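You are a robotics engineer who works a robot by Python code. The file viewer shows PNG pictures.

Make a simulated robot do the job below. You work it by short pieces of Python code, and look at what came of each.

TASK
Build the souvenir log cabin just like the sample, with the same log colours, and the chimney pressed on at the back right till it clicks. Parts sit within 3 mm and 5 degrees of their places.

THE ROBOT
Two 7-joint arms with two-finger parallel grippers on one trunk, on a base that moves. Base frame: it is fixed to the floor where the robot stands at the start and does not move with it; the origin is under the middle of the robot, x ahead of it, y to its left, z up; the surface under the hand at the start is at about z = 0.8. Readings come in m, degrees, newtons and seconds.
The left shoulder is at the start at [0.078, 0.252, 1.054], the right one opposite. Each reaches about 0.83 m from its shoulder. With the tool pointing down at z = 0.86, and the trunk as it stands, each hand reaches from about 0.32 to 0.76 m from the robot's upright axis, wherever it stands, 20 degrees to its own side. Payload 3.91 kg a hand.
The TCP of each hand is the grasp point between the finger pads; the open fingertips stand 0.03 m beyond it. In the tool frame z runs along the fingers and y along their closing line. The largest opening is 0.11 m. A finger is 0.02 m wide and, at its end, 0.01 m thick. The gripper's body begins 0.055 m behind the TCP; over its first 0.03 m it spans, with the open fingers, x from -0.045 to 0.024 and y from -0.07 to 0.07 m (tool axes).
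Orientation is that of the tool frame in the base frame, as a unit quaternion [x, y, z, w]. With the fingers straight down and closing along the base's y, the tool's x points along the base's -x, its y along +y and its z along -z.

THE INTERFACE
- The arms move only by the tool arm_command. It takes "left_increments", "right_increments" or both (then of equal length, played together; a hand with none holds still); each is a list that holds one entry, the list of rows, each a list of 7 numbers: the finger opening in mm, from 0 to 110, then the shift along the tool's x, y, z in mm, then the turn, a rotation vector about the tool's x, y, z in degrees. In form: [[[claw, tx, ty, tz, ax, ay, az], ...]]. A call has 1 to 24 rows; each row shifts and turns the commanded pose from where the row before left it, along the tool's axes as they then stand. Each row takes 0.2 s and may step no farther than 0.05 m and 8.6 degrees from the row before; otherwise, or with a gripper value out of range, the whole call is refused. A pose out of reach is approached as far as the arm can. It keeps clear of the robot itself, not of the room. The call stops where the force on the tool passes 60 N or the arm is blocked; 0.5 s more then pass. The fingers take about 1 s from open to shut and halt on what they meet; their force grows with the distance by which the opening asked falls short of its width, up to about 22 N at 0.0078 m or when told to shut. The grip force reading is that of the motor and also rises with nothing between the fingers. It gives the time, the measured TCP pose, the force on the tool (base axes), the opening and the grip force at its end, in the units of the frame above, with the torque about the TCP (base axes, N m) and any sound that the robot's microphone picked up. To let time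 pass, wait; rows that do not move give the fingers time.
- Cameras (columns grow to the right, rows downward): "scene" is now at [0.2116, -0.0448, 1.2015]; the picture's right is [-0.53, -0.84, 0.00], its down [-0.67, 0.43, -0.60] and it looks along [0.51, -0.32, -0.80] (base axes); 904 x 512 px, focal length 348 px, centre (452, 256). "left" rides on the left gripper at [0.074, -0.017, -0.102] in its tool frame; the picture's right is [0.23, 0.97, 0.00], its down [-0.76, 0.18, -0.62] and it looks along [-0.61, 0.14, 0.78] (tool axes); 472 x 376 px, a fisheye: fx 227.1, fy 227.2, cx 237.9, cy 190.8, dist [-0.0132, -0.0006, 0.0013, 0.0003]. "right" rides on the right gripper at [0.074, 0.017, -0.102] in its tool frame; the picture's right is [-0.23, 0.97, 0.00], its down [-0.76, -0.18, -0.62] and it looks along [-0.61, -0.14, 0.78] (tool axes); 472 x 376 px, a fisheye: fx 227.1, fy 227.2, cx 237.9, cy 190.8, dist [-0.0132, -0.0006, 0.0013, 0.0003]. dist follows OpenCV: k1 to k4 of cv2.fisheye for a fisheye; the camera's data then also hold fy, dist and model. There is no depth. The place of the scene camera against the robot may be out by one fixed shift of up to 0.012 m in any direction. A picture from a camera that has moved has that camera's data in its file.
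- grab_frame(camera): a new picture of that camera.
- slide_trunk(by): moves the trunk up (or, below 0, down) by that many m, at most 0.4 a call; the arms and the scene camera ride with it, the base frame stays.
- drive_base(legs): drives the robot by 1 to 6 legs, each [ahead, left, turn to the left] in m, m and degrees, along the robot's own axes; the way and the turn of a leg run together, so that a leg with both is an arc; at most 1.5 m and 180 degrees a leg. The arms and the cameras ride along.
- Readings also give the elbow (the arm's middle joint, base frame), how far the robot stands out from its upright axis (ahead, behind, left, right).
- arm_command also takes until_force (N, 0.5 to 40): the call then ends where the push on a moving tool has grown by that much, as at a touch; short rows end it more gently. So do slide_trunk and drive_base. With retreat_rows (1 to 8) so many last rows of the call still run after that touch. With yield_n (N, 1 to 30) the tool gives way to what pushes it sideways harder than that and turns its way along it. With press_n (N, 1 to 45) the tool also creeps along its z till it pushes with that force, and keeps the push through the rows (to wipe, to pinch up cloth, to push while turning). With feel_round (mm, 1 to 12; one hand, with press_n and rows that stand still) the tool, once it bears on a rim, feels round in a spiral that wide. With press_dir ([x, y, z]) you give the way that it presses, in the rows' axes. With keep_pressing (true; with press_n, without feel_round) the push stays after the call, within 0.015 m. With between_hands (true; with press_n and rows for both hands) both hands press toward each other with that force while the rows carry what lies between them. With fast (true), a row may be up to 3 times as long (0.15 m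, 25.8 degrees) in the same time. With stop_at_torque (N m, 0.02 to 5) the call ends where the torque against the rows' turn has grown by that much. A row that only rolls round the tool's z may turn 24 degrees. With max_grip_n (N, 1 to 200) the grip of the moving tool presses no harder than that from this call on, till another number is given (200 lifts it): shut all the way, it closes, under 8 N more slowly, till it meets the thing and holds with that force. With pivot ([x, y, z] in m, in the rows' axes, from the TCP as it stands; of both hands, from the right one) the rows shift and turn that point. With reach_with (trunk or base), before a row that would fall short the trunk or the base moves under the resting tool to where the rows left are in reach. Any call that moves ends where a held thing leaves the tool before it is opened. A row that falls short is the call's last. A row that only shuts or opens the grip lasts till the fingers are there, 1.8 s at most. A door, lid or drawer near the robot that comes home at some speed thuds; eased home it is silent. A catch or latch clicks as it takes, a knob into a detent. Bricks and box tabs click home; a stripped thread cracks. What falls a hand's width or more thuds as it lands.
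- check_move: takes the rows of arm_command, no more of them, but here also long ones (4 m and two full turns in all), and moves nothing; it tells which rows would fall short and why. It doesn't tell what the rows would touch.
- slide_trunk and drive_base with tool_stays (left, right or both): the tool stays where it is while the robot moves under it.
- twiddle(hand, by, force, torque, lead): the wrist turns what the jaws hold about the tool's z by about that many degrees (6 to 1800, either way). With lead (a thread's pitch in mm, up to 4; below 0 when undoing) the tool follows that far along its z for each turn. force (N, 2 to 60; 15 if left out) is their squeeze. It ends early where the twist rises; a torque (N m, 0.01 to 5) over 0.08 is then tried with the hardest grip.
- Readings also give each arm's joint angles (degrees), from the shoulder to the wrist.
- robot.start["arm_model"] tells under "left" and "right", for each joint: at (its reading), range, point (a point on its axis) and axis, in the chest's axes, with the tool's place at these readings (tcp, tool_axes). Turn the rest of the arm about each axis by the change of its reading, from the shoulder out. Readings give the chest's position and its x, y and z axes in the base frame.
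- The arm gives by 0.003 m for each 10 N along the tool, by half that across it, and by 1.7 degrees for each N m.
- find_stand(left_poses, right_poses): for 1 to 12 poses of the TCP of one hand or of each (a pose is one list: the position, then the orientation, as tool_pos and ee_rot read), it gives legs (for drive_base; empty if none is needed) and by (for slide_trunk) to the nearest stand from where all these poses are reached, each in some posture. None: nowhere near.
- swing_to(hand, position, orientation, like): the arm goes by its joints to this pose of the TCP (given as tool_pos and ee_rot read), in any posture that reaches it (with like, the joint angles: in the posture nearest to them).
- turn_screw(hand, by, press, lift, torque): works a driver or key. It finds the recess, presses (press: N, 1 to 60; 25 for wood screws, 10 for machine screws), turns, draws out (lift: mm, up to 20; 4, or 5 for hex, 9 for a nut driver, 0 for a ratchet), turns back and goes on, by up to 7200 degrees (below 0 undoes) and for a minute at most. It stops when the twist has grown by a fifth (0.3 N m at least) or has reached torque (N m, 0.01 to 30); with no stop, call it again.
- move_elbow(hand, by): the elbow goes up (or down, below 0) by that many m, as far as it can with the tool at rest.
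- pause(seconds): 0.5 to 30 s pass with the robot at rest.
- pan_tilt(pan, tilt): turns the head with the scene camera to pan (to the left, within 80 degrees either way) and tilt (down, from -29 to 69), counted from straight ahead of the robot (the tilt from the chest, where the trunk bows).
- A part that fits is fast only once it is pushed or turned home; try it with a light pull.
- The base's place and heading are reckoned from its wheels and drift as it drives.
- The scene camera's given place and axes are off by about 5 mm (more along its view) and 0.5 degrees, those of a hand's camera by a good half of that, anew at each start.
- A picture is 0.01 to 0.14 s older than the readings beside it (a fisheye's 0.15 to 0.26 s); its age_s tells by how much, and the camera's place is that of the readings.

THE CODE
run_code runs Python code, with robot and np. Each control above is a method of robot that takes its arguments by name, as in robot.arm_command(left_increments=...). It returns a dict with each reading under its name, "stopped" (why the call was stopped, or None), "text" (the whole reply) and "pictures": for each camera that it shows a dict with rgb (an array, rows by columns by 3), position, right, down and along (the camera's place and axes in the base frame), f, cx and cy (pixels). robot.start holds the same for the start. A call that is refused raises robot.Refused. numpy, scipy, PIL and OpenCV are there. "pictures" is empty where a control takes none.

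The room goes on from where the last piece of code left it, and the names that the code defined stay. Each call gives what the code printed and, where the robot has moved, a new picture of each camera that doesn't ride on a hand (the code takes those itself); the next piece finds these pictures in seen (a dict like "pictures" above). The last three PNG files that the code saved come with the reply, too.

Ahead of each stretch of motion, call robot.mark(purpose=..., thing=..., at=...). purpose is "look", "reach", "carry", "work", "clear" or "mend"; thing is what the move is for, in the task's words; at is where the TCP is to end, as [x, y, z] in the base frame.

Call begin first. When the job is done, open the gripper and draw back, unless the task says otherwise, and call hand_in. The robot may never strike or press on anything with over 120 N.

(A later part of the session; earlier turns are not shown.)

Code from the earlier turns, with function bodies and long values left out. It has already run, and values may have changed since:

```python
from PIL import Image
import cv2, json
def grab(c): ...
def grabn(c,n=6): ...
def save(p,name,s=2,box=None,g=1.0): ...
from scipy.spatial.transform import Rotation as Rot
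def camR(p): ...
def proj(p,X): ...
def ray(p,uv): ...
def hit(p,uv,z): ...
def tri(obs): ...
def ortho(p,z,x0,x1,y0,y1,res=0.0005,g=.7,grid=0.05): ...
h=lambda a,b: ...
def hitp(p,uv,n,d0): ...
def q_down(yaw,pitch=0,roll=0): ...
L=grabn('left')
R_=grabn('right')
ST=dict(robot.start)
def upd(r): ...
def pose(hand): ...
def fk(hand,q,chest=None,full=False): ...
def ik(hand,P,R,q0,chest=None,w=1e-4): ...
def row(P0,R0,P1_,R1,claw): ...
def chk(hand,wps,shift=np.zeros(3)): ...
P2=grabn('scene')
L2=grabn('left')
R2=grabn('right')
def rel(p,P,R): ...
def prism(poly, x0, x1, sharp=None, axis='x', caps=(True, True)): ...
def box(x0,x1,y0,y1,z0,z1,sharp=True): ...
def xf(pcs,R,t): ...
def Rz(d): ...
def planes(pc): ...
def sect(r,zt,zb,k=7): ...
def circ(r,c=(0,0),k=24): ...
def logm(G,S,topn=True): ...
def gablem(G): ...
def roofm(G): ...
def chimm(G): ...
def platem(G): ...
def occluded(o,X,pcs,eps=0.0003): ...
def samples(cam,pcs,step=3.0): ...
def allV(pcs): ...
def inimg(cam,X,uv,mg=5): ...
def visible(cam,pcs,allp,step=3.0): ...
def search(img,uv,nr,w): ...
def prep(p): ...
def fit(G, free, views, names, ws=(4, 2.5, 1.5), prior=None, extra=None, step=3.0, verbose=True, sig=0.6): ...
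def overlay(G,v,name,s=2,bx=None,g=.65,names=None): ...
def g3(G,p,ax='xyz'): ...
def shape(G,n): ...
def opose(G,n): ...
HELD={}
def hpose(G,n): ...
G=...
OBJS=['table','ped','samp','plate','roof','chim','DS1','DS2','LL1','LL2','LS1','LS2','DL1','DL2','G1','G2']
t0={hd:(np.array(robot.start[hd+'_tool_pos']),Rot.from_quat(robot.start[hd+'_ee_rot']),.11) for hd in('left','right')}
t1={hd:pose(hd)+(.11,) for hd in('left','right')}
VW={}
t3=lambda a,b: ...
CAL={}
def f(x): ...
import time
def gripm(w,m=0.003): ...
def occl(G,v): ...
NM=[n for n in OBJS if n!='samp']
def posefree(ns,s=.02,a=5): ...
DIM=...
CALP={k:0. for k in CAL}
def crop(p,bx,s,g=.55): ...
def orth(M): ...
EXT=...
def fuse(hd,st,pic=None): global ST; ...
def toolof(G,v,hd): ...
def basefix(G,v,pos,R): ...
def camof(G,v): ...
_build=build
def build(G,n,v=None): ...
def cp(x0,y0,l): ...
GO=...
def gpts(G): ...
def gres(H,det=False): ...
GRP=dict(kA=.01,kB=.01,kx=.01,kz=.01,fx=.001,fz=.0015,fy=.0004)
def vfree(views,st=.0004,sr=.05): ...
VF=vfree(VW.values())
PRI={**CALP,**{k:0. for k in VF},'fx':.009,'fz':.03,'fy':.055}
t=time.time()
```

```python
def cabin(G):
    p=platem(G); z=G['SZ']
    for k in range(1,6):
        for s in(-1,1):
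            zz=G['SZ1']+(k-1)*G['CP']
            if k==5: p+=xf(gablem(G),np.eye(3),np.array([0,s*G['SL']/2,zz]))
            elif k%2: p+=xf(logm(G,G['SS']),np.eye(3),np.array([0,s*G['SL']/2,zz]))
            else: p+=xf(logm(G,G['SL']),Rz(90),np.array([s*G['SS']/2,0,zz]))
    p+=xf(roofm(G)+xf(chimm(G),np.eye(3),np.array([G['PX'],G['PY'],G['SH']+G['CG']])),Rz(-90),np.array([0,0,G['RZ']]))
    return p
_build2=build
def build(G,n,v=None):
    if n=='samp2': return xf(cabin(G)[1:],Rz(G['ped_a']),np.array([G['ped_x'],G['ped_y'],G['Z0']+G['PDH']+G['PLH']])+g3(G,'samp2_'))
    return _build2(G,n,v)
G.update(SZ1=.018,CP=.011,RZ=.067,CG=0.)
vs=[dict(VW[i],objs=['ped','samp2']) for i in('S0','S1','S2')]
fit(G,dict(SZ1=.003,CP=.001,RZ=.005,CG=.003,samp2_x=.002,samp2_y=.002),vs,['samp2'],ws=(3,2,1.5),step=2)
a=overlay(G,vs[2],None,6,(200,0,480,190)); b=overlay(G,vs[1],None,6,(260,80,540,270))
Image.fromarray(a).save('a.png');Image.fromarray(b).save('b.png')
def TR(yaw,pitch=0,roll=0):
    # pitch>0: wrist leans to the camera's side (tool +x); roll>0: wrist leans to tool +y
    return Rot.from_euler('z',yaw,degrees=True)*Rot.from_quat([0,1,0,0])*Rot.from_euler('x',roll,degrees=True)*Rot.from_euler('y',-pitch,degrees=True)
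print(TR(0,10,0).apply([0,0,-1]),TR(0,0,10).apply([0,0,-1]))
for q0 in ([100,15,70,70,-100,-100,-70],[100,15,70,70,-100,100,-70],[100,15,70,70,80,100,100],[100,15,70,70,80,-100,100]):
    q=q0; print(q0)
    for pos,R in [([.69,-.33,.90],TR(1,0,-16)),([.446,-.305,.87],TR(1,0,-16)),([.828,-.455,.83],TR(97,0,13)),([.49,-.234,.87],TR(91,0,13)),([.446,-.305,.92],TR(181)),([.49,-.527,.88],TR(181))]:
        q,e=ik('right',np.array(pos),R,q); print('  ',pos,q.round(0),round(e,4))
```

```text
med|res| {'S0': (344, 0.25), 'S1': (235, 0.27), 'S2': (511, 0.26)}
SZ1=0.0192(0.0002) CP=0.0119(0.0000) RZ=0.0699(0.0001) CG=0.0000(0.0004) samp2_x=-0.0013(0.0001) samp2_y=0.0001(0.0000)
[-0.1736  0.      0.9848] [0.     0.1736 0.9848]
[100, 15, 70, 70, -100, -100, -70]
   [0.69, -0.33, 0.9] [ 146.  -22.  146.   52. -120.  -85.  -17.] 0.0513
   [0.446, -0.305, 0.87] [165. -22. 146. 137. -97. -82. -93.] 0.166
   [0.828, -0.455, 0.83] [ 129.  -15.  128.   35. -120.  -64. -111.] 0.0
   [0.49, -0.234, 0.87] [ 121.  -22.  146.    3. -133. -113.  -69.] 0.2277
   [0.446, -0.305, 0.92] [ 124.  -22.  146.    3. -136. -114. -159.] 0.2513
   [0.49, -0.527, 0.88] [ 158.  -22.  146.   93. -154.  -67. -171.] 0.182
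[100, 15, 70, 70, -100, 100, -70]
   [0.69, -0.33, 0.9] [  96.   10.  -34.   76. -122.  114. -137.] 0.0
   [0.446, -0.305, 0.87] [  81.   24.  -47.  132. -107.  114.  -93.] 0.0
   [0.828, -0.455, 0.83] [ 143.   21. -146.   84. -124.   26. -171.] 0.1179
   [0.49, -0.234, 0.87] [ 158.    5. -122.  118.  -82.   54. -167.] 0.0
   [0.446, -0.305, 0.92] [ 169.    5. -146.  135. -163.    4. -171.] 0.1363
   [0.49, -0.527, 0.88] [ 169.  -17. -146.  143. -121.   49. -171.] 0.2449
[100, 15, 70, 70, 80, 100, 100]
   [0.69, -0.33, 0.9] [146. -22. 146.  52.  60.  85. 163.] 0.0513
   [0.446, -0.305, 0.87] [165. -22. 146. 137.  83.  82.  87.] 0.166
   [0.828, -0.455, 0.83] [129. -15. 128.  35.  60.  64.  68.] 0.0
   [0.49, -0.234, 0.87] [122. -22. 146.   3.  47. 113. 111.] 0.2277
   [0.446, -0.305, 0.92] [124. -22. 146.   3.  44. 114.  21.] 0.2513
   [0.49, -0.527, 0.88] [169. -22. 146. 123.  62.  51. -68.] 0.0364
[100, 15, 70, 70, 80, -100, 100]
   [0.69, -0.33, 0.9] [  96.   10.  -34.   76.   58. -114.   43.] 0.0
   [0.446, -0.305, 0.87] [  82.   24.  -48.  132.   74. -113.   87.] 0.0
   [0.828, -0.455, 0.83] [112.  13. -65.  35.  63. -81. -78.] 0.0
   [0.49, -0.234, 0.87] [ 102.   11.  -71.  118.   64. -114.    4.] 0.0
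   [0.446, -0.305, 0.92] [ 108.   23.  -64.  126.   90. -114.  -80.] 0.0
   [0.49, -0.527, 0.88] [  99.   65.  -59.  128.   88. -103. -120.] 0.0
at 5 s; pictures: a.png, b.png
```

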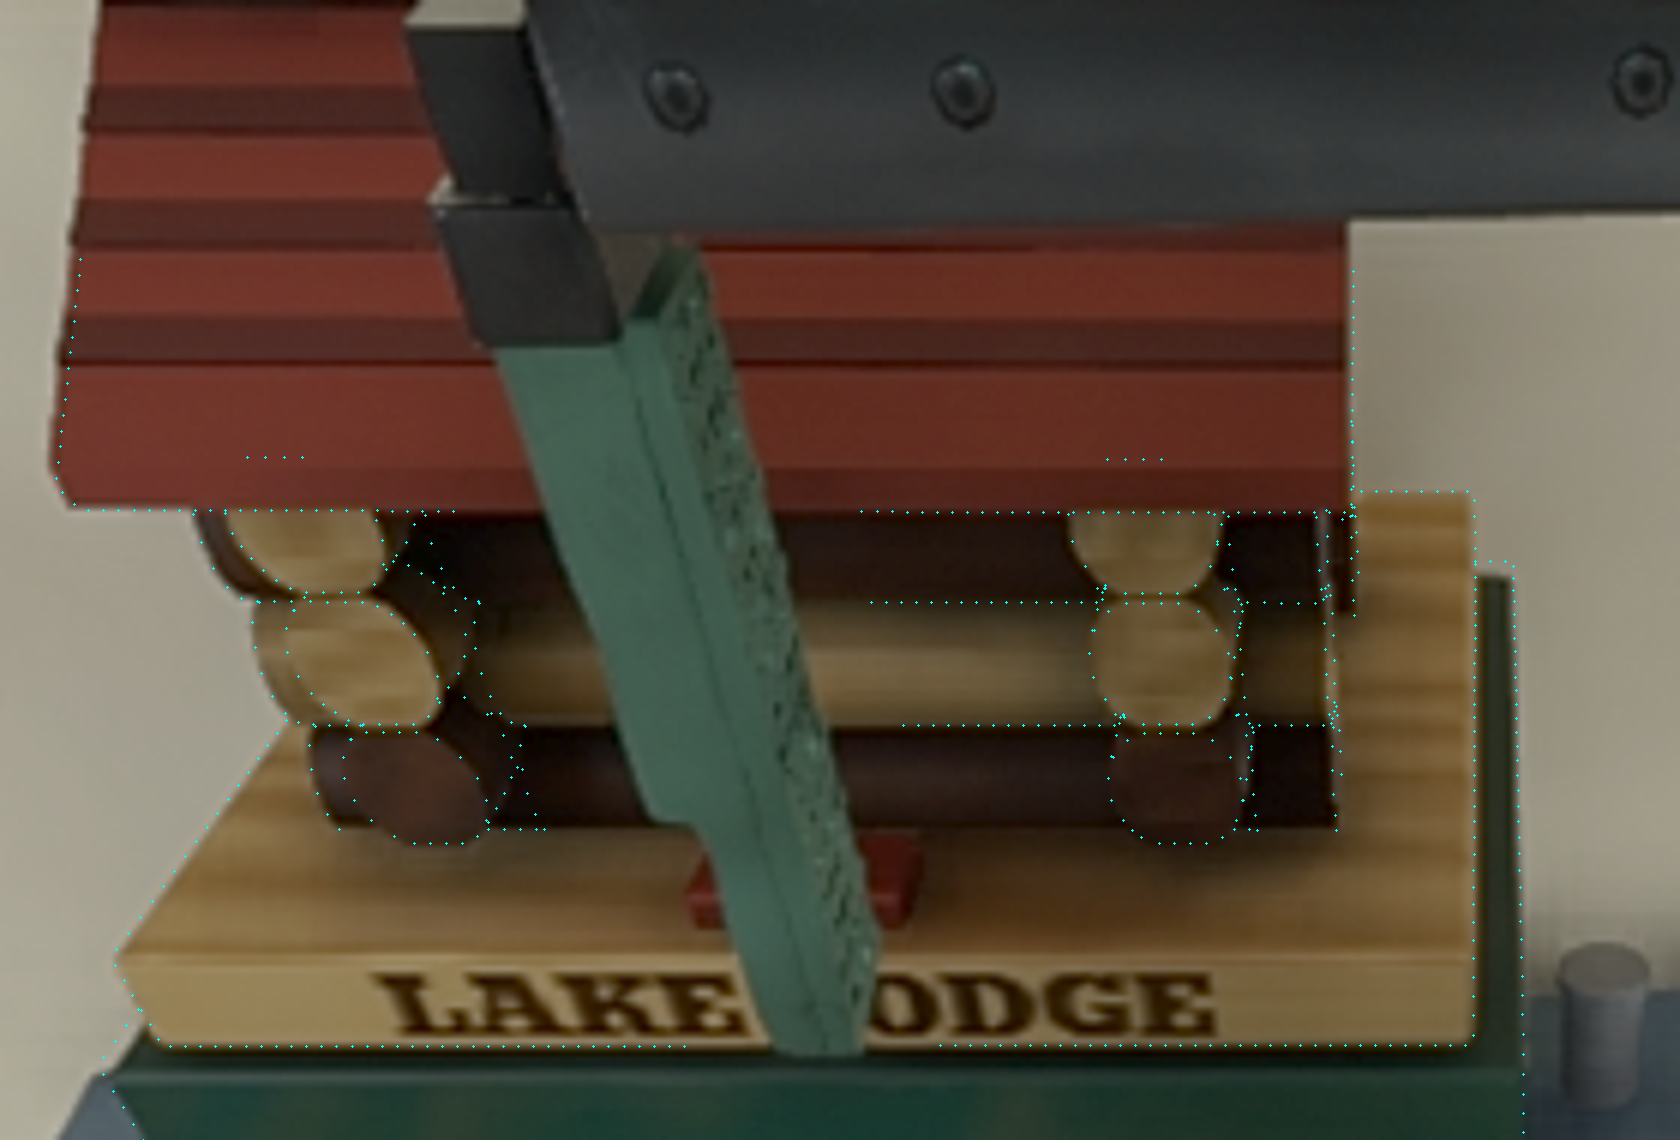

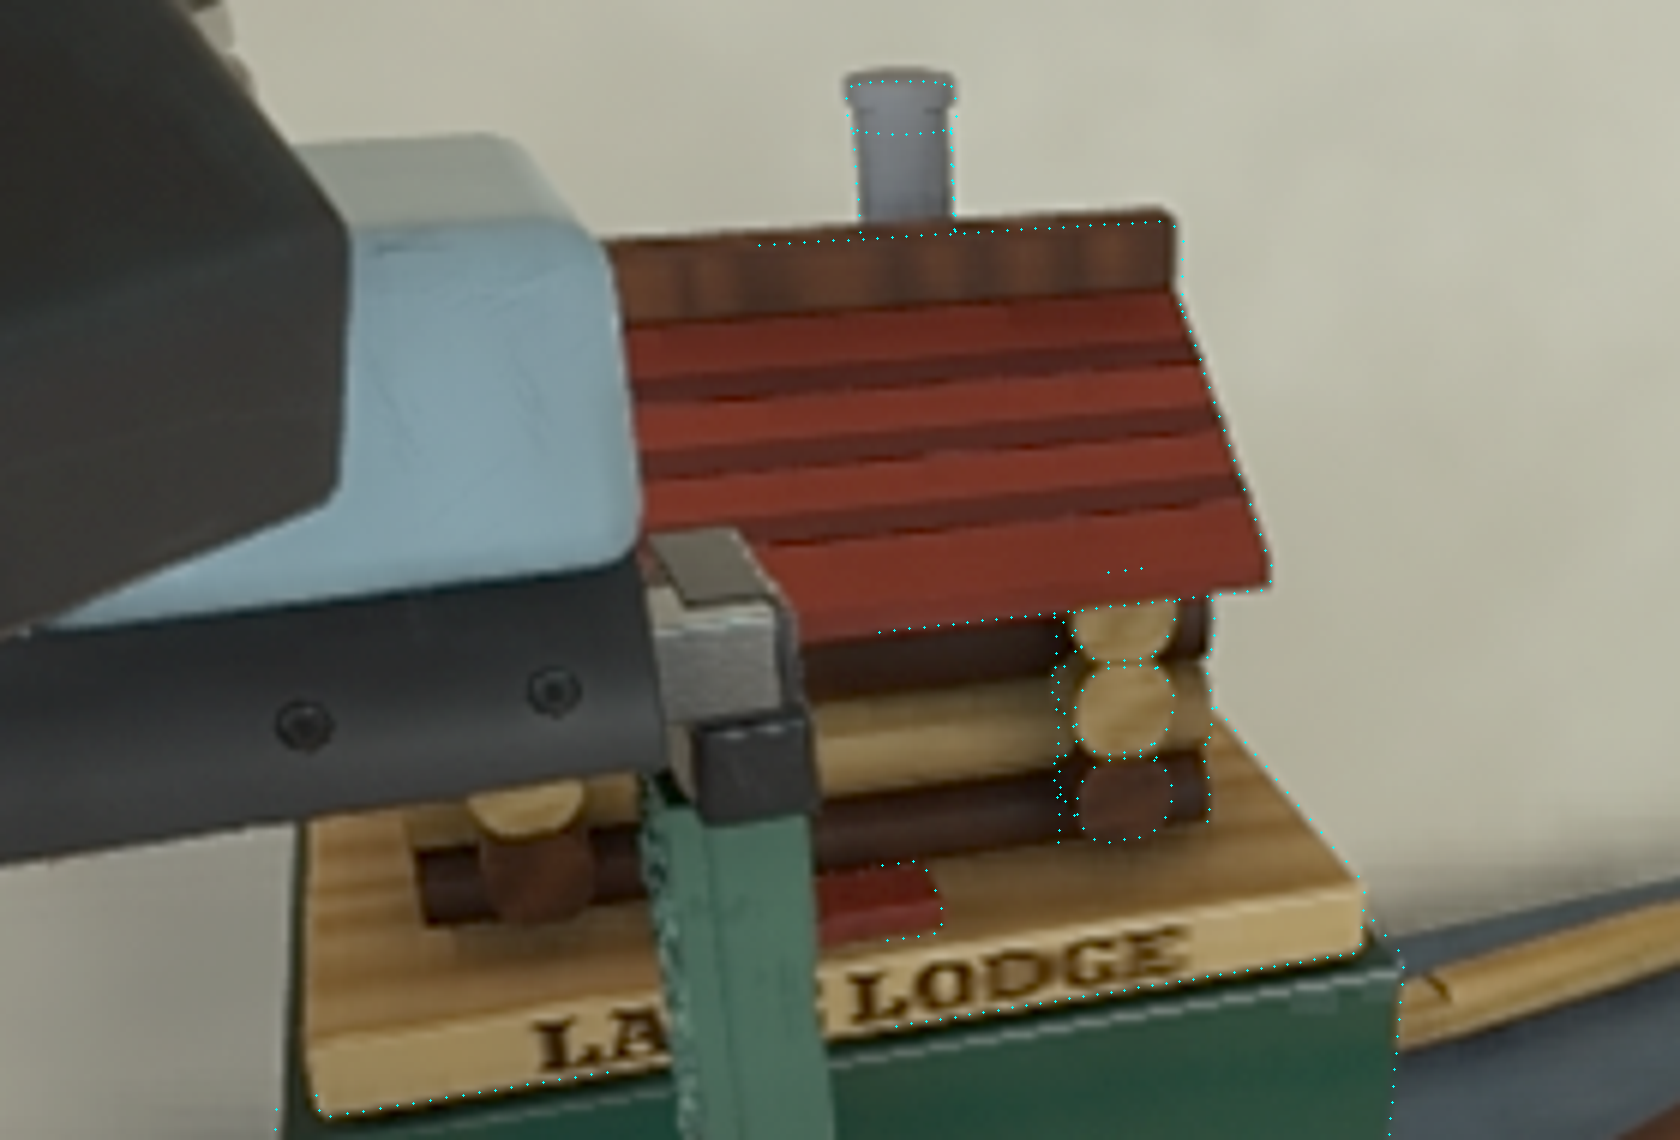

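```python
qs=np.array(ST['right_joint angles'])
for q0 in ([110,20,-60,80,-110,110,-130],[110,20,-60,80,70,-110,50]):
    q,e=ik('right',np.array([.62,-.40,.97]),TR(1,0,-16),q0); print(q.round(0),e)
    for t in np.linspace(0,1,9):
        P,Rt,pts=fk('right',qs+(q-qs)*t,full=True); print('   ',P,Rt[:,2].round(2),pts[3])
# wall behind the table
for uv in [(1400,296),(1600,290)]: print(hit(camof(G,VW['S2']),h(*uv),.797))
print(hit(camof(G,VW['S2']),h(365,462),0.0),hit(camof(G,VW['S2']),h(10,482),0.0),hit(camof(G,VW['S0']),h(250,547),0.0),hit(camof(G,VW['S0']),h(320,592),0.0))
```

```text
[ 105.   32.  -47.   96.  -93.  111. -122.] 3.114402442336448e-08
    [ 0.414  -0.5064  1.1532] [ 0.  0. -1.] [ 0.2067 -0.7262  1.2795]
    [ 0.4269 -0.5822  1.1511] [ 0.1   0.13 -0.99] [ 0.1746 -0.7713  1.2243]
    [ 0.4387 -0.6414  1.124 ] [ 0.16  0.24 -0.96] [ 0.1637 -0.8019  1.1574]
    [ 0.4591 -0.6726  1.0795] [ 0.17  0.36 -0.92] [ 0.1769 -0.816   1.0883]
    [ 0.4916 -0.6698  1.0306] [ 0.15  0.45 -0.88] [ 0.2129 -0.8127  1.027 ]
    [ 0.5325 -0.6332  0.9903] [ 0.1   0.5  -0.86] [ 0.2664 -0.7921  0.9821]
    [ 0.573  -0.569   0.9667] [ 0.03  0.49 -0.87] [ 0.3293 -0.7554  0.9596]
    [ 0.604  -0.4875  0.9613] [-0.02  0.42 -0.91] [ 0.3919 -0.7049  0.9617]
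    [ 0.62 -0.4   0.97] [-0.    0.28 -0.96] [ 0.4446 -0.6434  0.9864]
[ 105.   32.  -47.   96.   87. -111.   58.] 3.177910029386954e-08
    [ 0.414  -0.5064  1.1532] [ 0.  0. -1.] [ 0.2067 -0.7262  1.2795]
    [ 0.4443 -0.4793  1.2016] [ 0.19  0.67 -0.72] [ 0.1746 -0.7713  1.2243]
    [ 0.4891 -0.5162  1.291 ] [ 0.42  0.9  -0.08] [ 0.1638 -0.8019  1.1574]
    [ 0.5461 -0.6206  1.34  ] [0.63 0.63 0.45] [ 0.177  -0.816   1.0883]
    [ 0.622  -0.7192  1.2961] [0.84 0.19 0.51] [ 0.2129 -0.8127  1.0269]
    [ 0.7025 -0.7274  1.182 ] [0.99 0.   0.15] [ 0.2664 -0.7921  0.982 ]
    [ 0.7424 -0.6297  1.0641] [ 0.92  0.17 -0.36] [ 0.3294 -0.7554  0.9595]
    [ 0.7077 -0.4928  0.9901] [ 0.53  0.39 -0.76] [ 0.392  -0.7048  0.9616]
    [ 0.62 -0.4   0.97] [-0.    0.28 -0.96] [ 0.4446 -0.6433  0.9862]
[ 0.9167 -0.8184  0.797 ]
[ 0.914  -1.0392  0.797 ]
[1.5858 0.954  0.    ] [1.5741 1.7493 0.    ] [1.5948 0.6667 0.    ] [1.4015 0.5547 0.    ]
at 5 s; pictures: none, as the robot has not moved
```

```python
def hull(hd,w):
    p=[]
    for s in(-1,1):
        p.append(prism(np.array([(w/2,.005),(w/2+.0095,.005),(w/2+.009,.027),(w/2+.007,.0305),(w/2,.0305)])*[s,1],-.0095,.0095))
        a,b=sorted([s*w/2,s*(w/2+.015)]); p.append(box(-.0115,.0115,a,b,-.055,.005))
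    p+=[box(-.024,.024,-.055,.055,-.08,-.054),box(-.045,.026,-.055,.055,-.11,-.076),prism(circ(.04,k=12),-.19,-.11,None,'z'),prism(circ(.055,k=12),-.25,-.15,None,'z')]
    p+=xf([box(-.022,.022,-.022,.022,-.04,.002)],EXT[hd][1].T,EXT[hd][0])
    return p
def surf(pc,st=.004):
    V=pc['V'];n=pc['n'];out=[]
    for i in range(n):
        j=(i+1)%n; a=np.linspace(0,1,max(2,int(np.linalg.norm(V[j]-V[i])/st)+1)); b=np.linspace(0,1,max(2,int(np.linalg.norm(V[i+n]-V[i])/st)+1))
        out.append((V[i]+a[:,None,None]*(V[j]-V[i])+b[None,:,None]*(V[i+n]-V[i])).reshape(-1,3))
    return np.concatenate(out)
HN=['tip','fing','tip','fing','rail','blue','ring','wrist','cam']
def env(skip=()):
    e={n:build(G,n) for n in OBJS if n not in skip and n!='samp' and n[0]!='h'}
    e['samp']=build(G,'samp2')
    e['wall']=xf([box(G['TLX']+.005,1,-1.3,.2,0,2)],Rz(G['table_a']),np.array([G['table_x'],G['table_y'],0]))
    e['table']=xf([box(0,.6,-1.2,0,-.1,0)],Rz(G['table_a']),np.array([G['table_x'],G['table_y'],G['Z0']]))
    return {n:[planes(p)+(p['V'].mean(0),np.linalg.norm(p['V']-p['V'].mean(0),axis=1).max()) for p in o] for n,o in e.items()}
def clear(hd,poses,skip=(),held=None,lim=.02):
    E=env(skip); best={}; cache={}
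    for k,(P,R,w) in enumerate(poses):
        w=round(w)
        if w not in cache:
            pcs=hull(hd,w/1000); nm=list(HN)
            if held: hp=xf(shape(G,held[1:]),*hpose(G,held)); pcs=pcs+hp; nm+=['held']*len(hp)
            ss=[surf(p) for p in pcs]; cache[w]=(np.concatenate(ss),np.concatenate([[a]*len(s) for a,s in zip(nm,ss)]))
        X,nm=cache[w]; X=R.apply(X)+P
        for n,o in E.items():
            for N,d,c,rad in o:
                m=np.linalg.norm(X-c,axis=1)<rad+lim
                if not m.any(): continue
                sd=(X[m]@N.T-d).max(1); i=sd.argmin()
                if sd[i]<lim and sd[i]*1000<best.get(n,(1e9,))[0]: best[n]=(round(float(sd[i])*1000,1),str(nm[m][i]),k)
    return best
def plan(hd,wps,start=None,v=.04,wv=7.5,blend=.04,ease=True):
    # wps: (P,R,claw); corners are rounded, the speed eases in and out
    P,R,c=start or CUR[hd]; pts=[(np.array(P,float),R,c)]+[(np.array(p,float),r,float(cl)) for p,r,cl in wps]
    def lerp(a,b,t): return (a[0]+(b[0]-a[0])*t,a[1]*Rot.from_rotvec((a[1].inv()*b[1]).as_rotvec()*t),a[2]+(b[2]-a[2])*t)
    dense=[pts[0]]; last=pts[0]
    for i in range(1,len(pts)):
        if i<len(pts)-1:
            bl=blend[i-1] if hasattr(blend,'__len__') else blend
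            ta=min(.5,bl/(np.linalg.norm(pts[i][0]-pts[i-1][0])+1e-9)); tb=min(.5,bl/(np.linalg.norm(pts[i+1][0]-pts[i][0])+1e-9))
            A=lerp(pts[i],pts[i-1],ta); B=lerp(pts[i],pts[i+1],tb)
            dense+=[lerp(last,A,t) for t in np.linspace(0,1,12)[1:]]+[lerp(lerp(A,pts[i],t),lerp(pts[i],B,t),t) for t in np.linspace(0,1,12)[1:]]; last=B
        else: dense+=[lerp(last,pts[i],t) for t in np.linspace(0,1,12)[1:]]
    ds=[max(np.linalg.norm(b[0]-a[0])/v,np.degrees((a[1].inv()*b[1]).magnitude())/wv,1e-6) for a,b in zip(dense,dense[1:])]; s=np.r_[0,np.cumsum(ds)]
    n=1
    while True:
        k=np.arange(n); pr=np.minimum(1,np.minimum(.45+.35*k,.3+.3*(n-1-k))) if ease else np.ones(n)
        if pr.sum()>=s[-1]: break
        n+=1
    out=[pts[0]]
    for t in np.cumsum(pr)/pr.sum()*s[-1]:
        i=min(np.searchsorted(s,t,side='right')-1,len(ds)-1); out.append(lerp(dense[i],dense[i+1],min(1,(t-s[i])/ds[i])))
    return out
def torows(ps): return [row(a[0],a[1],b[0],b[1],min(110,max(0,b[2]))) for a,b in zip(ps,ps[1:])]
CUR={hd:t1[hd][:2]+(110.,) for hd in t1}
def check(hd,ps):
    if len(ps)>25: ps=[ps[i] for i in np.unique(np.linspace(0,len(ps)-1,25).round().astype(int))]
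    return robot.check_move(**{hd+'_increments':[torows(ps)]})['text']
KEYS=('time_s','left_','right_','trunk travel','robot x','stands out','chest','head pan')
def brief(r,hd):
    ex=[l for l in r['text'].split('\n') if not l.startswith(KEYS)]
    print('t',r['time_s'],'stop',r['stopped'],'pos',r[hd+'_tool_pos'],'F',r[hd+'_ft_force'],'M',r[hd+'_moment'],'w',r[hd+'_gripper_width'],'g',r[hd+'_finger_force'],'q',r[hd+'_joint angles'],'chest',r['chest position'],*ex)
PICS={}
def sync(hd,r=None):
    pic=(r or {}).get('pictures',{}).get(hd) or grab(hd)
    P,R,d=fuse(hd,ST,pic); CUR[hd]=(P,R,CUR[hd][2]); return d
def run(hd,ps,**kw):
    rows=torows(ps)
    for i in range(0,len(rows),24):
        r=upd(robot.arm_command(**{hd+'_increments':[rows[i:i+24]]},**kw))
        if r['stopped']: break
    CUR[hd]=CUR[hd][:2]+(ps[-1][2],); d=sync(hd,r); brief(r,hd)
    print('   err mm',((CUR[hd][0]-ps[-1][0])*1000).round(1),'deg',(CUR[hd][1]*ps[-1][1].inv()).as_rotvec(degrees=True).round(2),'spread',d.round(1).tolist())
    return r
NS=[10]
def snap(cams=('scene','left','right'),n=3):
    NS[0]+=1; sid=str(NS[0]); pics={c:grabn(c,n) for c in cams}
    tools={hd:CUR[hd][:2]+(ST[hd+'_gripper_width'],) for hd in CUR}; out=[]
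    for c in cams:
        i=c[0].upper()+sid; VW[i]=dict(id=i,cam=c,pic=pics[c],base=1,tools=tools,objs=list(OBJS),stop=sid); out.append(VW[i])
    print('views',[v['id'] for v in out]); return out
def mark(p,t,at): robot.mark(purpose=p,thing=t,at=[round(float(a),4) for a in at])
v=VW['S1']; cam=camof(G,v); im=crop(v['pic'],(0,0,480,380),3,.6)
pcs=xf(hull('left',.11),v['tools']['left'][1].as_matrix(),v['tools']['left'][0])
for u in visible(cam,pcs,pcs,2)[3]: cv2.circle(im,(int(u[0]*3),int(u[1]*3)),1,(255,255,0),-1)
Image.fromarray(im).save('a.png')
def grasp(n,R,along=0.,e=.008,dz=0.):
    Ro,c=opose(G,n); return c+Ro@[along,0,dz]-R.apply([0,0,.0305-e])
R=TR(G['DS1_a']); Pg=grasp('DS1',R)
ps=plan('left',[([.55,.03,1.03],TR(6),60),([.70,.085,.93],R,42),(Pg+[0,0,.045],R,42)],blend=[.1,.03])
print(len(ps),Pg,clear('left',ps+[(Pg,R,42)],lim=.05),check('left',ps+[(Pg,R,42)]))
```

```text
17 [0.7417 0.0824 0.8306] {'ped': (23.1, 'cam', 17), 'samp': (33.2, 'rail', 10), 'DS1': (8.3, 'tip', 17), 'LS1': (14.9, 'tip', 17), 'table': (3.1, 'tip', 17)} every row is in reach
at 5 s; pictures: scene, a.png
```

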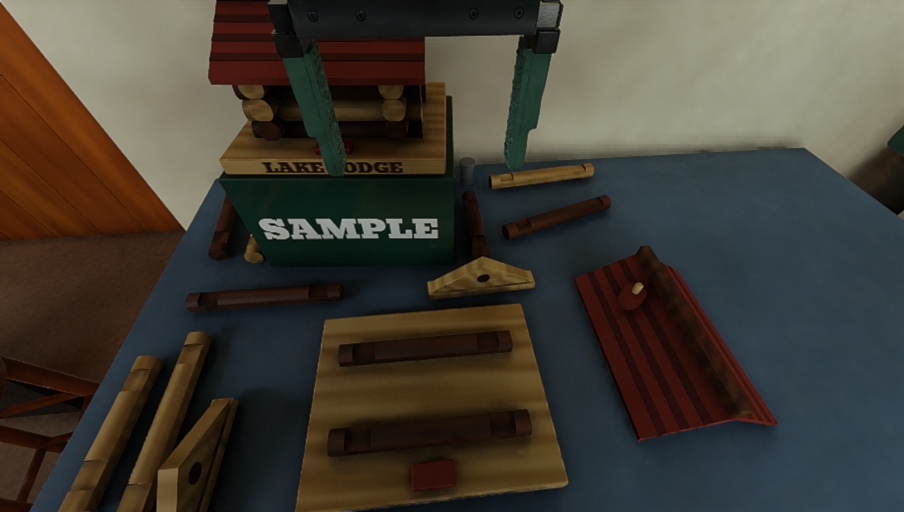

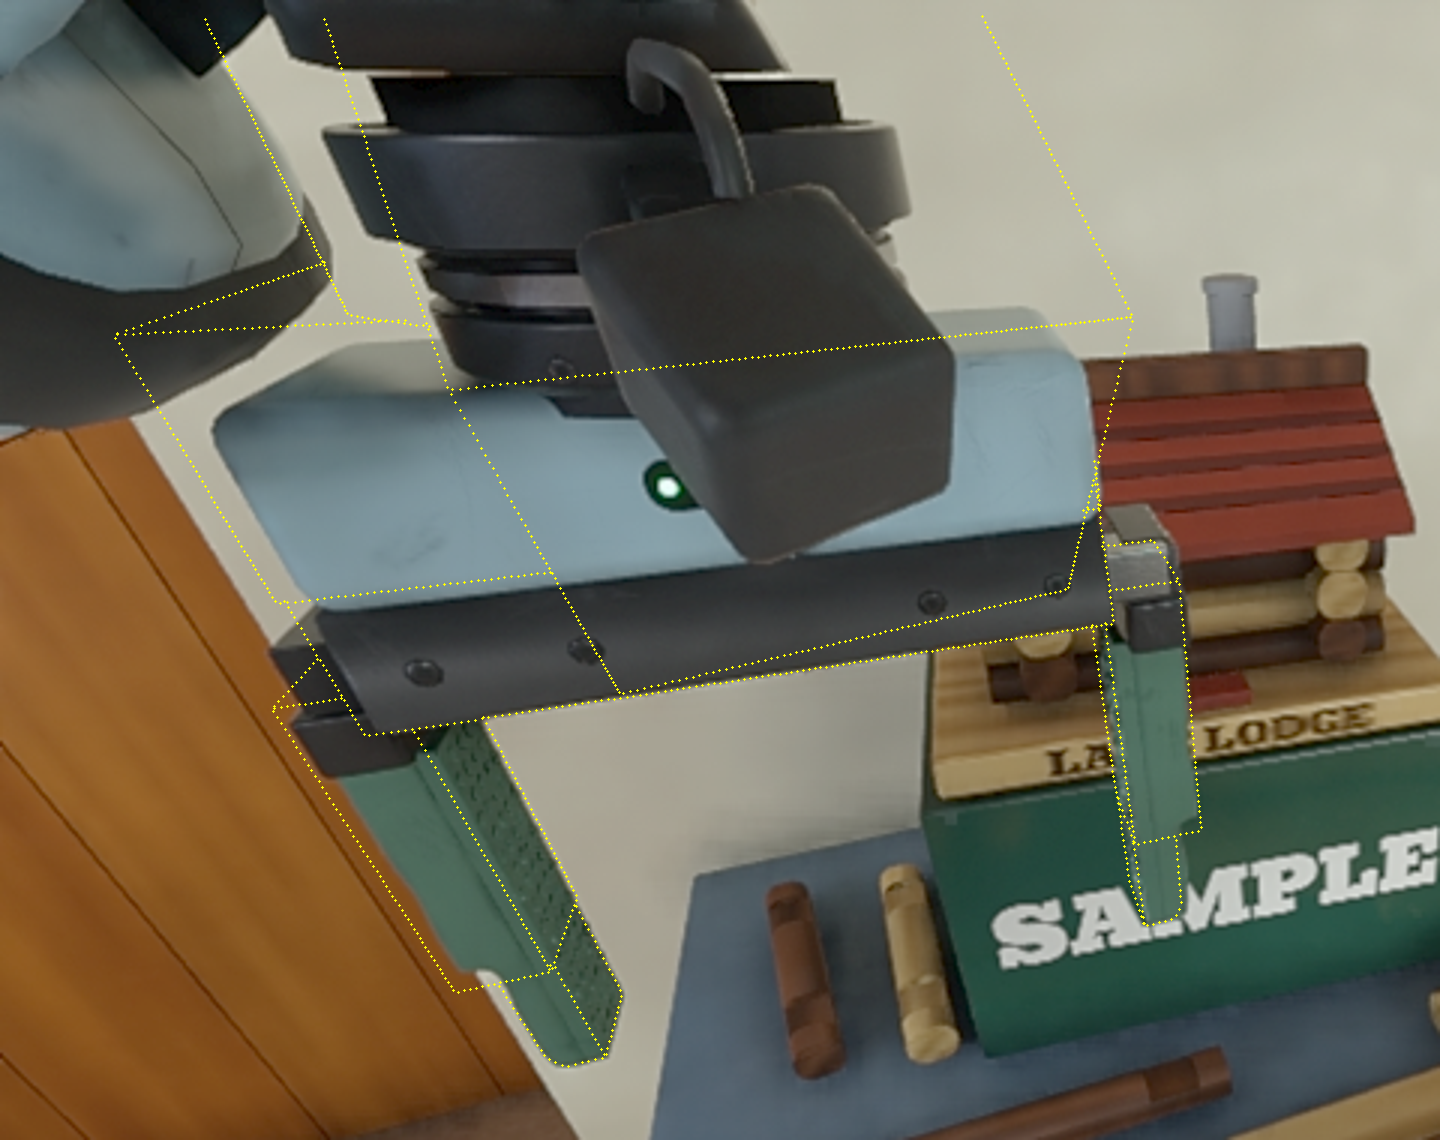

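```python
_hull=hull
def hull(hd,w): return _hull(hd,w)[:-1]+xf([box(-.014,.014,-.014,.014,-.03,.002)],EXT[hd][1].T,EXT[hd][0])
mark('reach','dark short log',Pg)
r=run('left',ps); print(r['pictures'].keys())
vs=snap()
overlay(G,vs[0],'a.png',names=NM);overlay(G,vs[1],'b.png',4,(0,0,472,260),names=NM);
```

```text
t 9.0 stop None pos [0.7428, 0.0832, 0.8751] F [0.0, -0.3, -0.5] M [0.03, -0.03, 0.0] w 0.0431 g 0.1 q [123.8, 33.9, -90.3, 58.3, 90.7, -90.8, 33.2] chest [0.1406, -0.2318, 1.0651] left joints allow a turn about the tool's z of: [200.0, -140.0]
   err mm [ 0.1  0.1 -0.9] deg [-0.03  0.01  0.12] spread [[-0.1, -0.1, -0.4], [1.0, 0.7, 0.4], [-0.2, -0.1, 0.1]]
dict_keys([])
views ['S11', 'L11', 'R11']
at 9 s; pictures: scene, a.png, b.png
```

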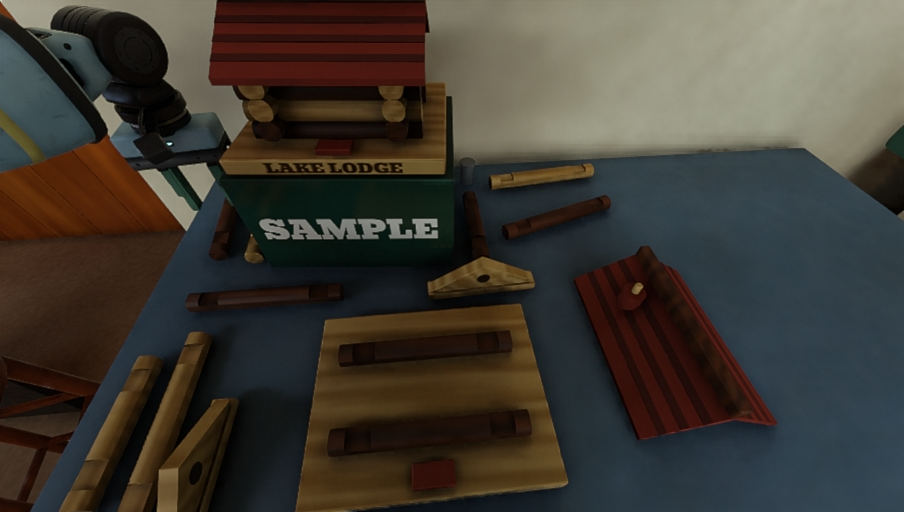

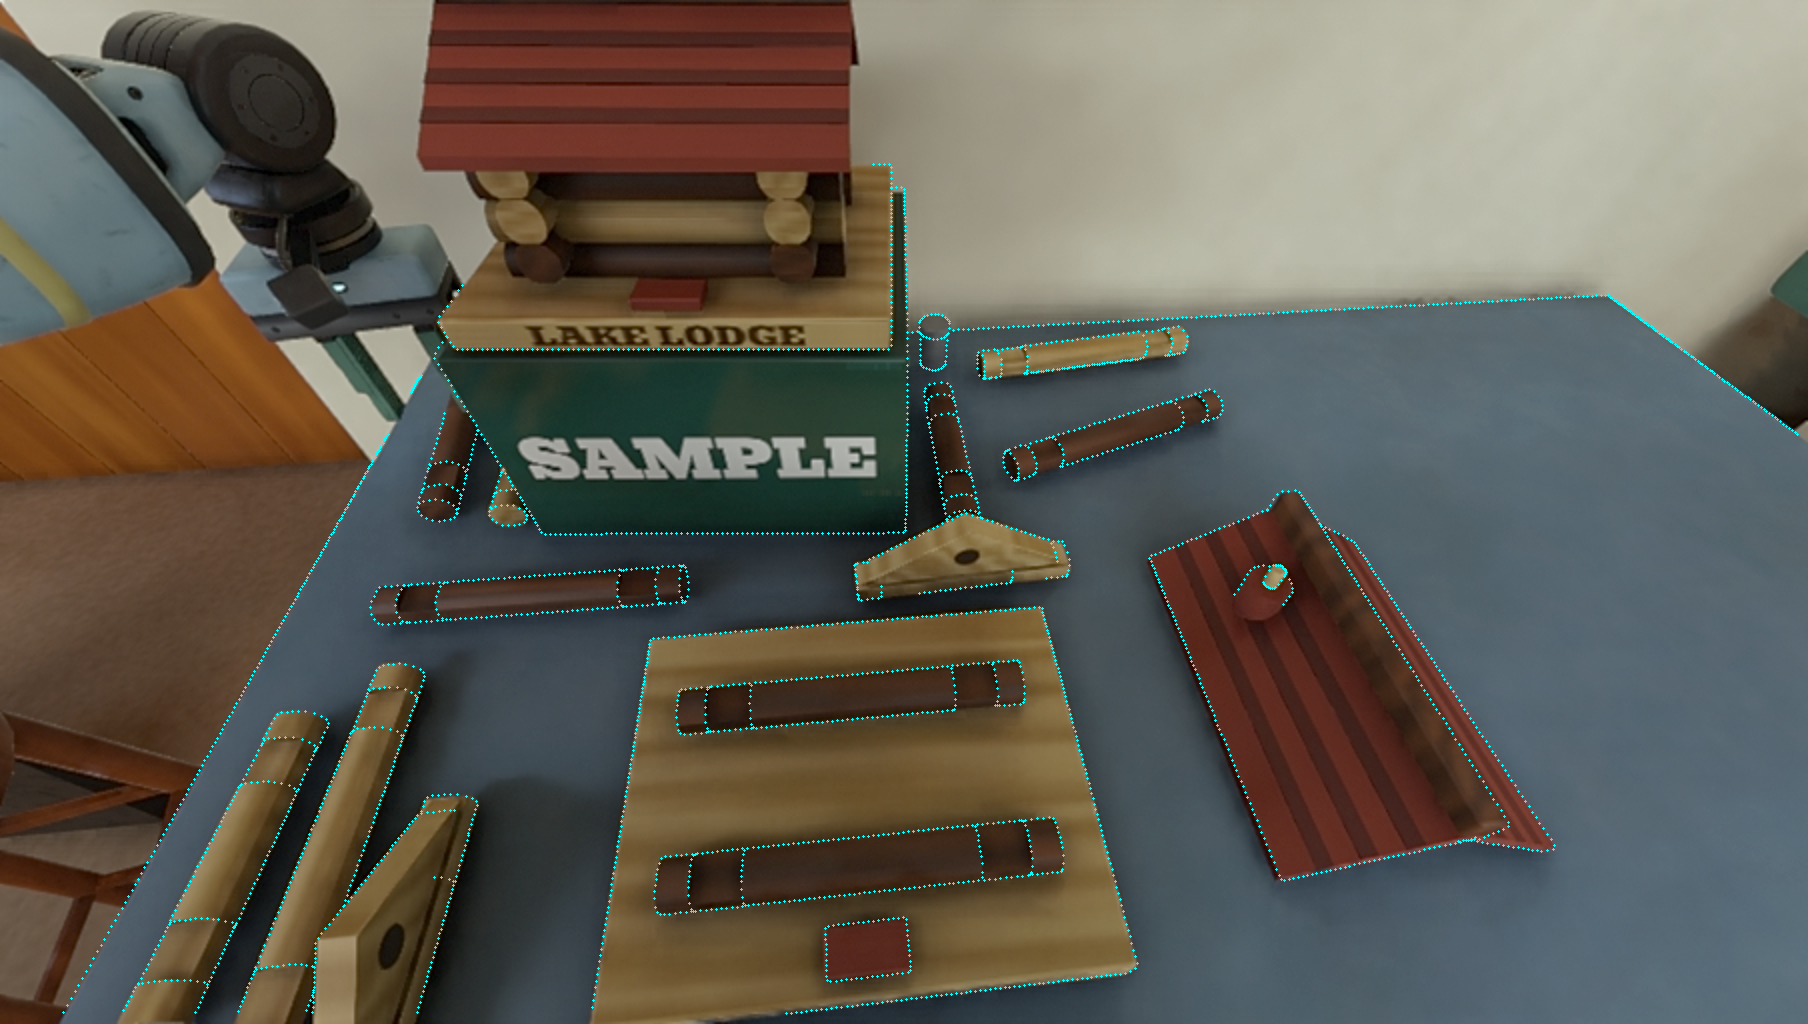

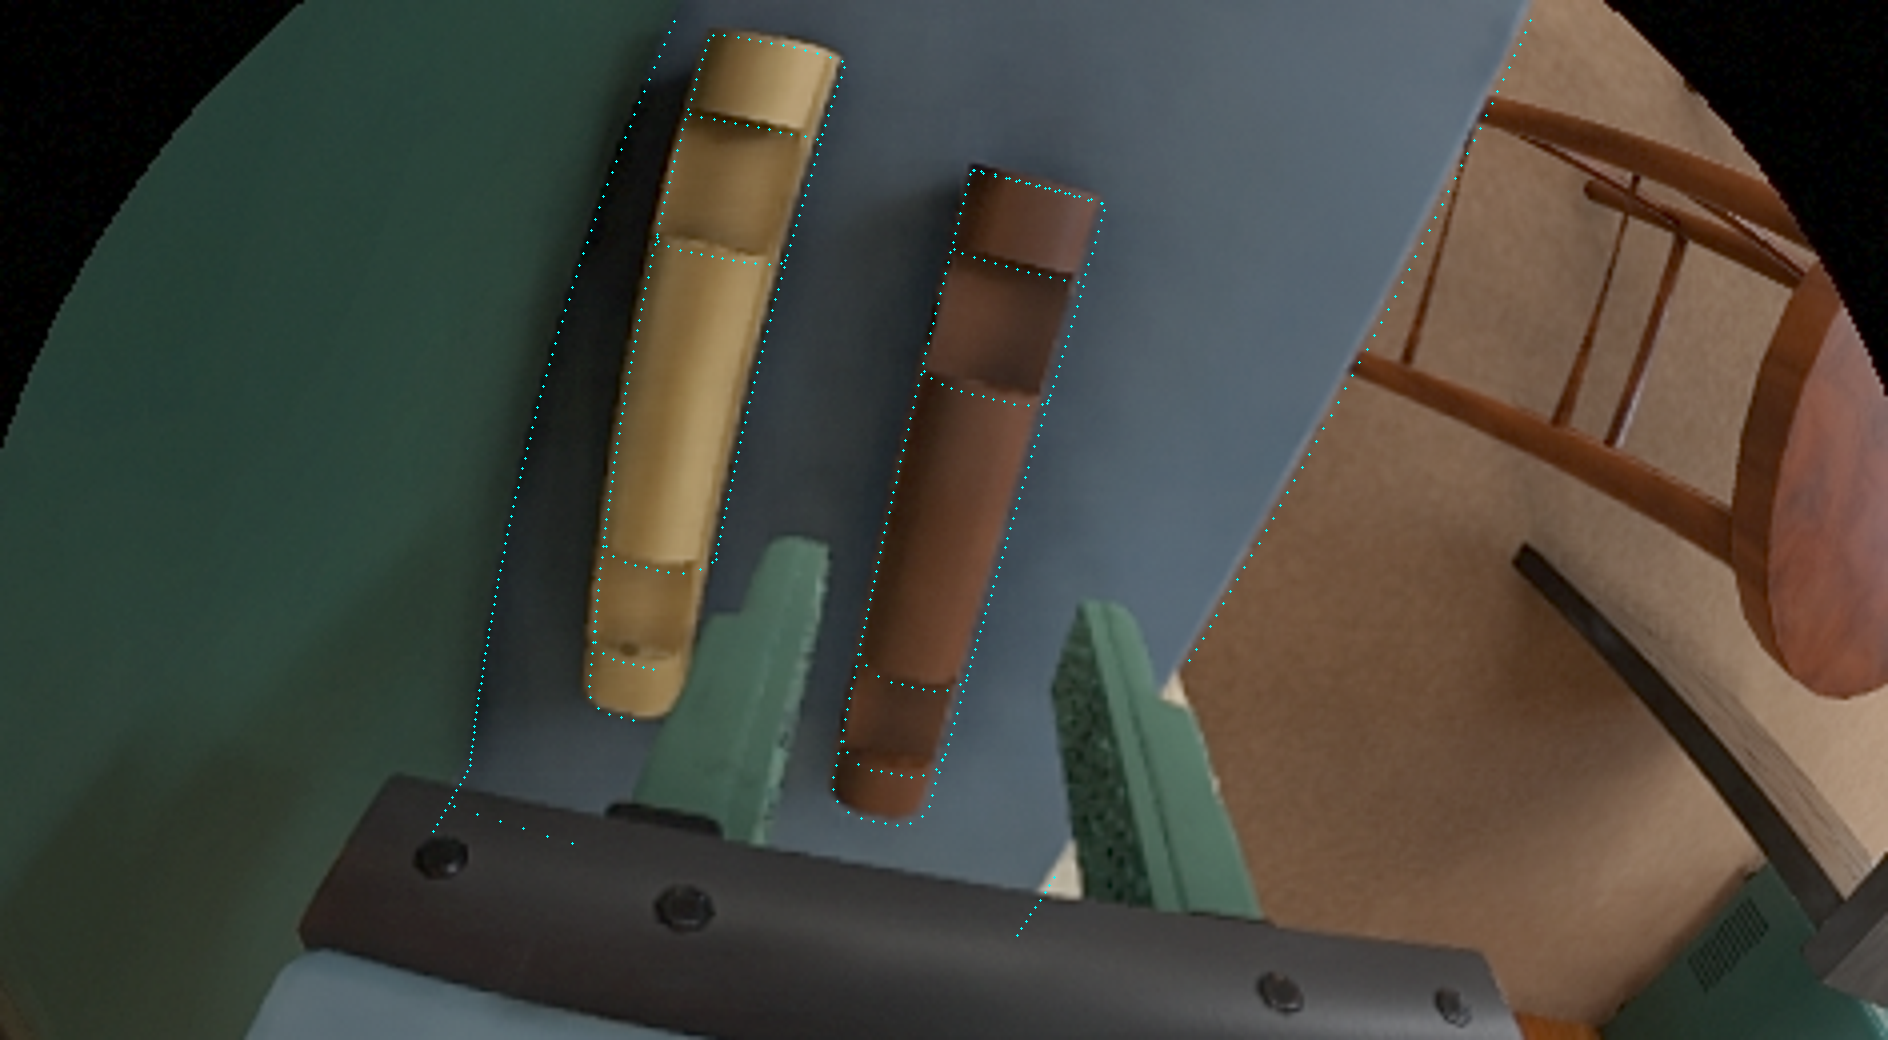

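```python
def sect2(G,zt,zb,k=9):
    a,b,n=G['D']/2,G['H']/2,G['SE']
    f=lambda z:np.arcsin(min(z/b,.993)**(n/2))
    t=np.linspace(-f(zb),f(zt),k); s=np.c_[a*np.cos(t)**(2/n),b*np.sign(t)*np.abs(np.sin(t))**(2/n)]
    return np.r_[s,s[::-1]*[-1,1]]
def logm(G,S,topn=True):
    hh=G['H']/2;hn=G['HN']/2;w=G['NW']/2;e=S/2+G['OV'];f=sect2(G,hh,hh);nn=sect2(G,hn if topn else hh,hn)
    return [prism(f,-e,-S/2-w,caps=(True,topn)),prism(nn,-S/2-w,-S/2+w,caps=(None,None)),prism(f,-S/2+w,S/2-w,caps=(topn,topn)),prism(nn,S/2-w,S/2+w,caps=(None,None)),prism(f,S/2+w,e,caps=(topn,True))]
G.update(SE=2.3,H=.0235,D=.0245)
for v in VW.values(): v['objs']=[n if n!='samp' else 'samp2' for n in v['objs']]
NM2=NM+['samp2']
use=[VW[i] for i in('S0','S1','L0','R0','S2','L2','R2','S11','L11')]
VF=vfree(use); PRI.update({k:0. for k in VF})
DIM.update(SE=.4,SZ1=.003,CP=.001,RZ=.005,CG=.003)
t=time.time()
fit(G,{**posefree(NM),**DIM,**CAL,**GRP,**VF},use,NM2,ws=(3,1.5),prior=PRI,step=4,extra=gres); print(time.time()-t)
for i in('S2','S11','R2','R11'): print(i,VW[i]['pic']['position'])
print(ST['robot x, y, heading'],ST['right_tool_pos'],ST['chest axes'])
overlay(G,VW['S11'],'a.png',6,(200,0,480,190));overlay(G,VW['L11'],'b.png',4,(0,0,472,260),names=NM);
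```

```text
med|res| {'S0': (1914, 0.21), 'S1': (1602, 0.19), 'L0': (1075, 0.2), 'R0': (779, 0.22), 'S2': (2195, 0.17), 'L2': (995, 0.17), 'R2': (793, 0.18), 'S11': (2307, 0.18), 'L11': (298, 0.16)}
table_x=0.2762(0.0006) table_y=0.1392(0.0005) table_a=1.3839(0.0529) ped_x=0.7462(0.0006) ped_y=-0.1479(0.0003) ped_a=-3.6477(0.0636) plate_x=0.4454(0.0005) plate_y=-0.2352(0.0003) plate_a=1.3806(0.0531) roof_x=0.4902(0.0006) roof_y=-0.5272(0.0004) roof_a=1.3303(0.0649) chim_x=0.8363(0.0013) chim_y=-0.3165(0.0005) DS1_x=0.7405(0.0006) DS1_y=0.0812(0.0004) DS1_a=8.6876(0.0960) DS2_x=0.7047(0.0006) DS2_y=-0.3164(0.0003) DS2_a=1.4461(0.1497) LL1_x=0.4356(0.0005) LL1_y=0.0394(0.0004) LL1_a=2.9121(0.0709) LL2_x=0.8270(0.0007) LL2_y=-0.4550(0.0004) LL2_a=97.3058(0.1474) LS1_x=0.7324(0.0006) LS1_y=0.0221(0.0003) LS1_a=4.2372(0.0941) LS2_x=0.4334(0.0005) LS2_y=0.0885(0.0004) LS2_a=1.4108(0.0810) DL1_x=0.5872(0.0005) DL1_y=-0.0225(0.0003) DL1_a=91.0950(0.0858) DL2_x=0.7164(0.0006) DL2_y=-0.4557(0.0004) DL2_a=108.3766(0.1008) G1_x=0.3790(0.0005) G1_y=-0.0154(0.0003) G1_a=1.4223(0.0907) G2_x=0.5872(0.0005) G2_y=-0.3107(0.0003) G2_a=93.9353(0.1291) D=0.0243(0.0001) H=0.0232(0.0001) HN=0.0120(0.0003) NW=0.0247(0.0001) OV=0.0279(0.0001) SS=0.0902(0.0001) SL=0.1403(0.0001) SZ=0.0069(0.0001) GB=0.0636(0.0003) GH=0.0506(0.0003) GT=0.0178(0.0002) RW=0.0737(0.0002) RT=0.0066(0.0003) RL=0.2105(0.0003) BW=0.0132(0.0005) BH=0.0706(0.0003) SR=0.0131(0.0002) SH=0.0533(0.0005) PR=0.0042(0.0002) PH=0.0659(0.0005) PX=0.0453(0.0002) PY=0.0341(0.0003) CR=0.0119(0.0002) CR2=0.0133(0.0003) CH=0.0433(0.0008) PLX=0.1990(0.0002) PLY=0.2497(0.0002) PLH=0.0203(0.0002) STX=-0.0808(0.0001) STA=0.0212(0.0002) STB=0.0392(0.0003) STH=0.0075(0.0003) PDX=0.2103(0.0005) PDY=0.2693(0.0003) PDH=0.1614(0.0002) RS=0.6417(0.0067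) TLX=0.5989(0.0006) TLY=1.1957(0.0011) Z0=0.7970(0.0013) SE=2.5044(0.0374) SZ1=0.0183(0.0002) CP=0.0120(0.0000) RZ=0.0690(0.0002) CG=0.0021(0.0010) scene_tx=0.0005(0.0013) scene_rx=0.2256(0.0332) scene_ty=-0.0007(0.0013) scene_ry=0.1967(0.0435) scene_tz=-0.0007(0.0014) scene_rz=0.7641(0.0431) left_tx=0.0011(0.0001) left_rx=0.0671(0.0503) left_ty=0.0018(0.0008) left_ry=0.0227(0.0471) left_tz=-0.0044(0.0010) left_rz=-0.0086(0.0448) right_tx=-0.0002(0.0001) right_rx=0.0104(0.0585) right_ty=-0.0000(0.0008) right_ry=0.1036(0.0513) right_tz=-0.0013(0.0010) right_rz=0.2985(0.0470) scene_sx=-0.0023(0.0011) scene_sy=-0.0074(0.0013) scene_sz=-0.0076(0.0019) b0x=0.0002(0.0004) b0y=-0.0008(0.0004) b0a=0.0007(0.0363) kA=0.0458(0.0001) kB=0.0252(0.0001) kx=0.0219(0.0004) kz=-0.0620(0.0012) fx=0.0092(0.0002) fz=0.0309(0.0012) fy=0.0551(0.0002) vS0tx=0.0001(0.0004) vS0rx=-0.0095(0.0279) vS0ty=-0.0001(0.0003) vS0ry=-0.0176(0.0307) vS0tz=-0.0004(0.0003) vS0rz=0.0070(0.0319) vS1tx=-0.0000(0.0004) vS1rx=-0.0127(0.0291) vS1ty=0.0002(0.0003) vS1ry=-0.0044(0.0310) vS1tz=0.0000(0.0003) vS1rz=-0.0131(0.0320) v0ltx=-0.0002(0.0003) v0lrx=-0.0378(0.0336) v0lty=-0.0003(0.0003) v0lry=0.0292(0.0403) v0ltz=-0.0002(0.0002) v0lrz=-0.0078(0.0392) v0rtx=0.0001(0.0003) v0rrx=-0.0099(0.0395) v0rty=0.0002(0.0003) v0rry=-0.0167(0.0446) v0rtz=-0.0003(0.0003) v0rrz=0.0156(0.0409) vS2tx=-0.0001(0.0003) vS2rx=0.0032(0.0269) vS2ty=-0.0001(0.0003) vS2ry=0.0145(0.0291) vS2tz=0.0002(0.0002) vS2rz=0.0063(0.0312) v2ltx=0.0002(0.0003) v2lrx=0.0228(0.0330) v2lty=0.0000(0.0003) v2lry=-0.0065(0.0406) v2ltz=-0.0001(0.0002) v2lrz=-0.0095(0.0373) v2rtx=-0.0004(0.0003) v2rrx=-0.0143(0.0394) v2rty=-0.0001(0.0003) v2rry=-0.0065(0.0444) v2rtz=-0.0001(0.0003) v2rrz=-0.0023(0.0402) vS11tx=-0.0000(0.0003) vS11rx=0.0083(0.0270) vS11ty=-0.0001(0.0003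) vS11ry=0.0156(0.0293) vS11tz=0.0002(0.0002) vS11rz=0.0034(0.0313) v11ltx=0.0002(0.0004) v11lrx=0.0048(0.0487) v11lty=0.0003(0.0003) v11lry=-0.0001(0.0482) v11ltz=0.0006(0.0003) v11lrz=0.0196(0.0444)
25.933394193649292
S2 [ 0.3087 -0.2395  1.2073]
S11 [ 0.3085 -0.2395  1.208 ]
R2 [ 0.3409 -0.4887  1.2564]
R11 [ 0.3409 -0.4887  1.2564]
[0.0775, -0.2329, 0.0] [0.4149, -0.5054, 1.152] [[0.8418, 0.0018, -0.5398], [-0.0021, 1.0, 0.0], [0.5398, 0.0011, 0.8418]]
at 9 s; pictures: a.png, b.png
```

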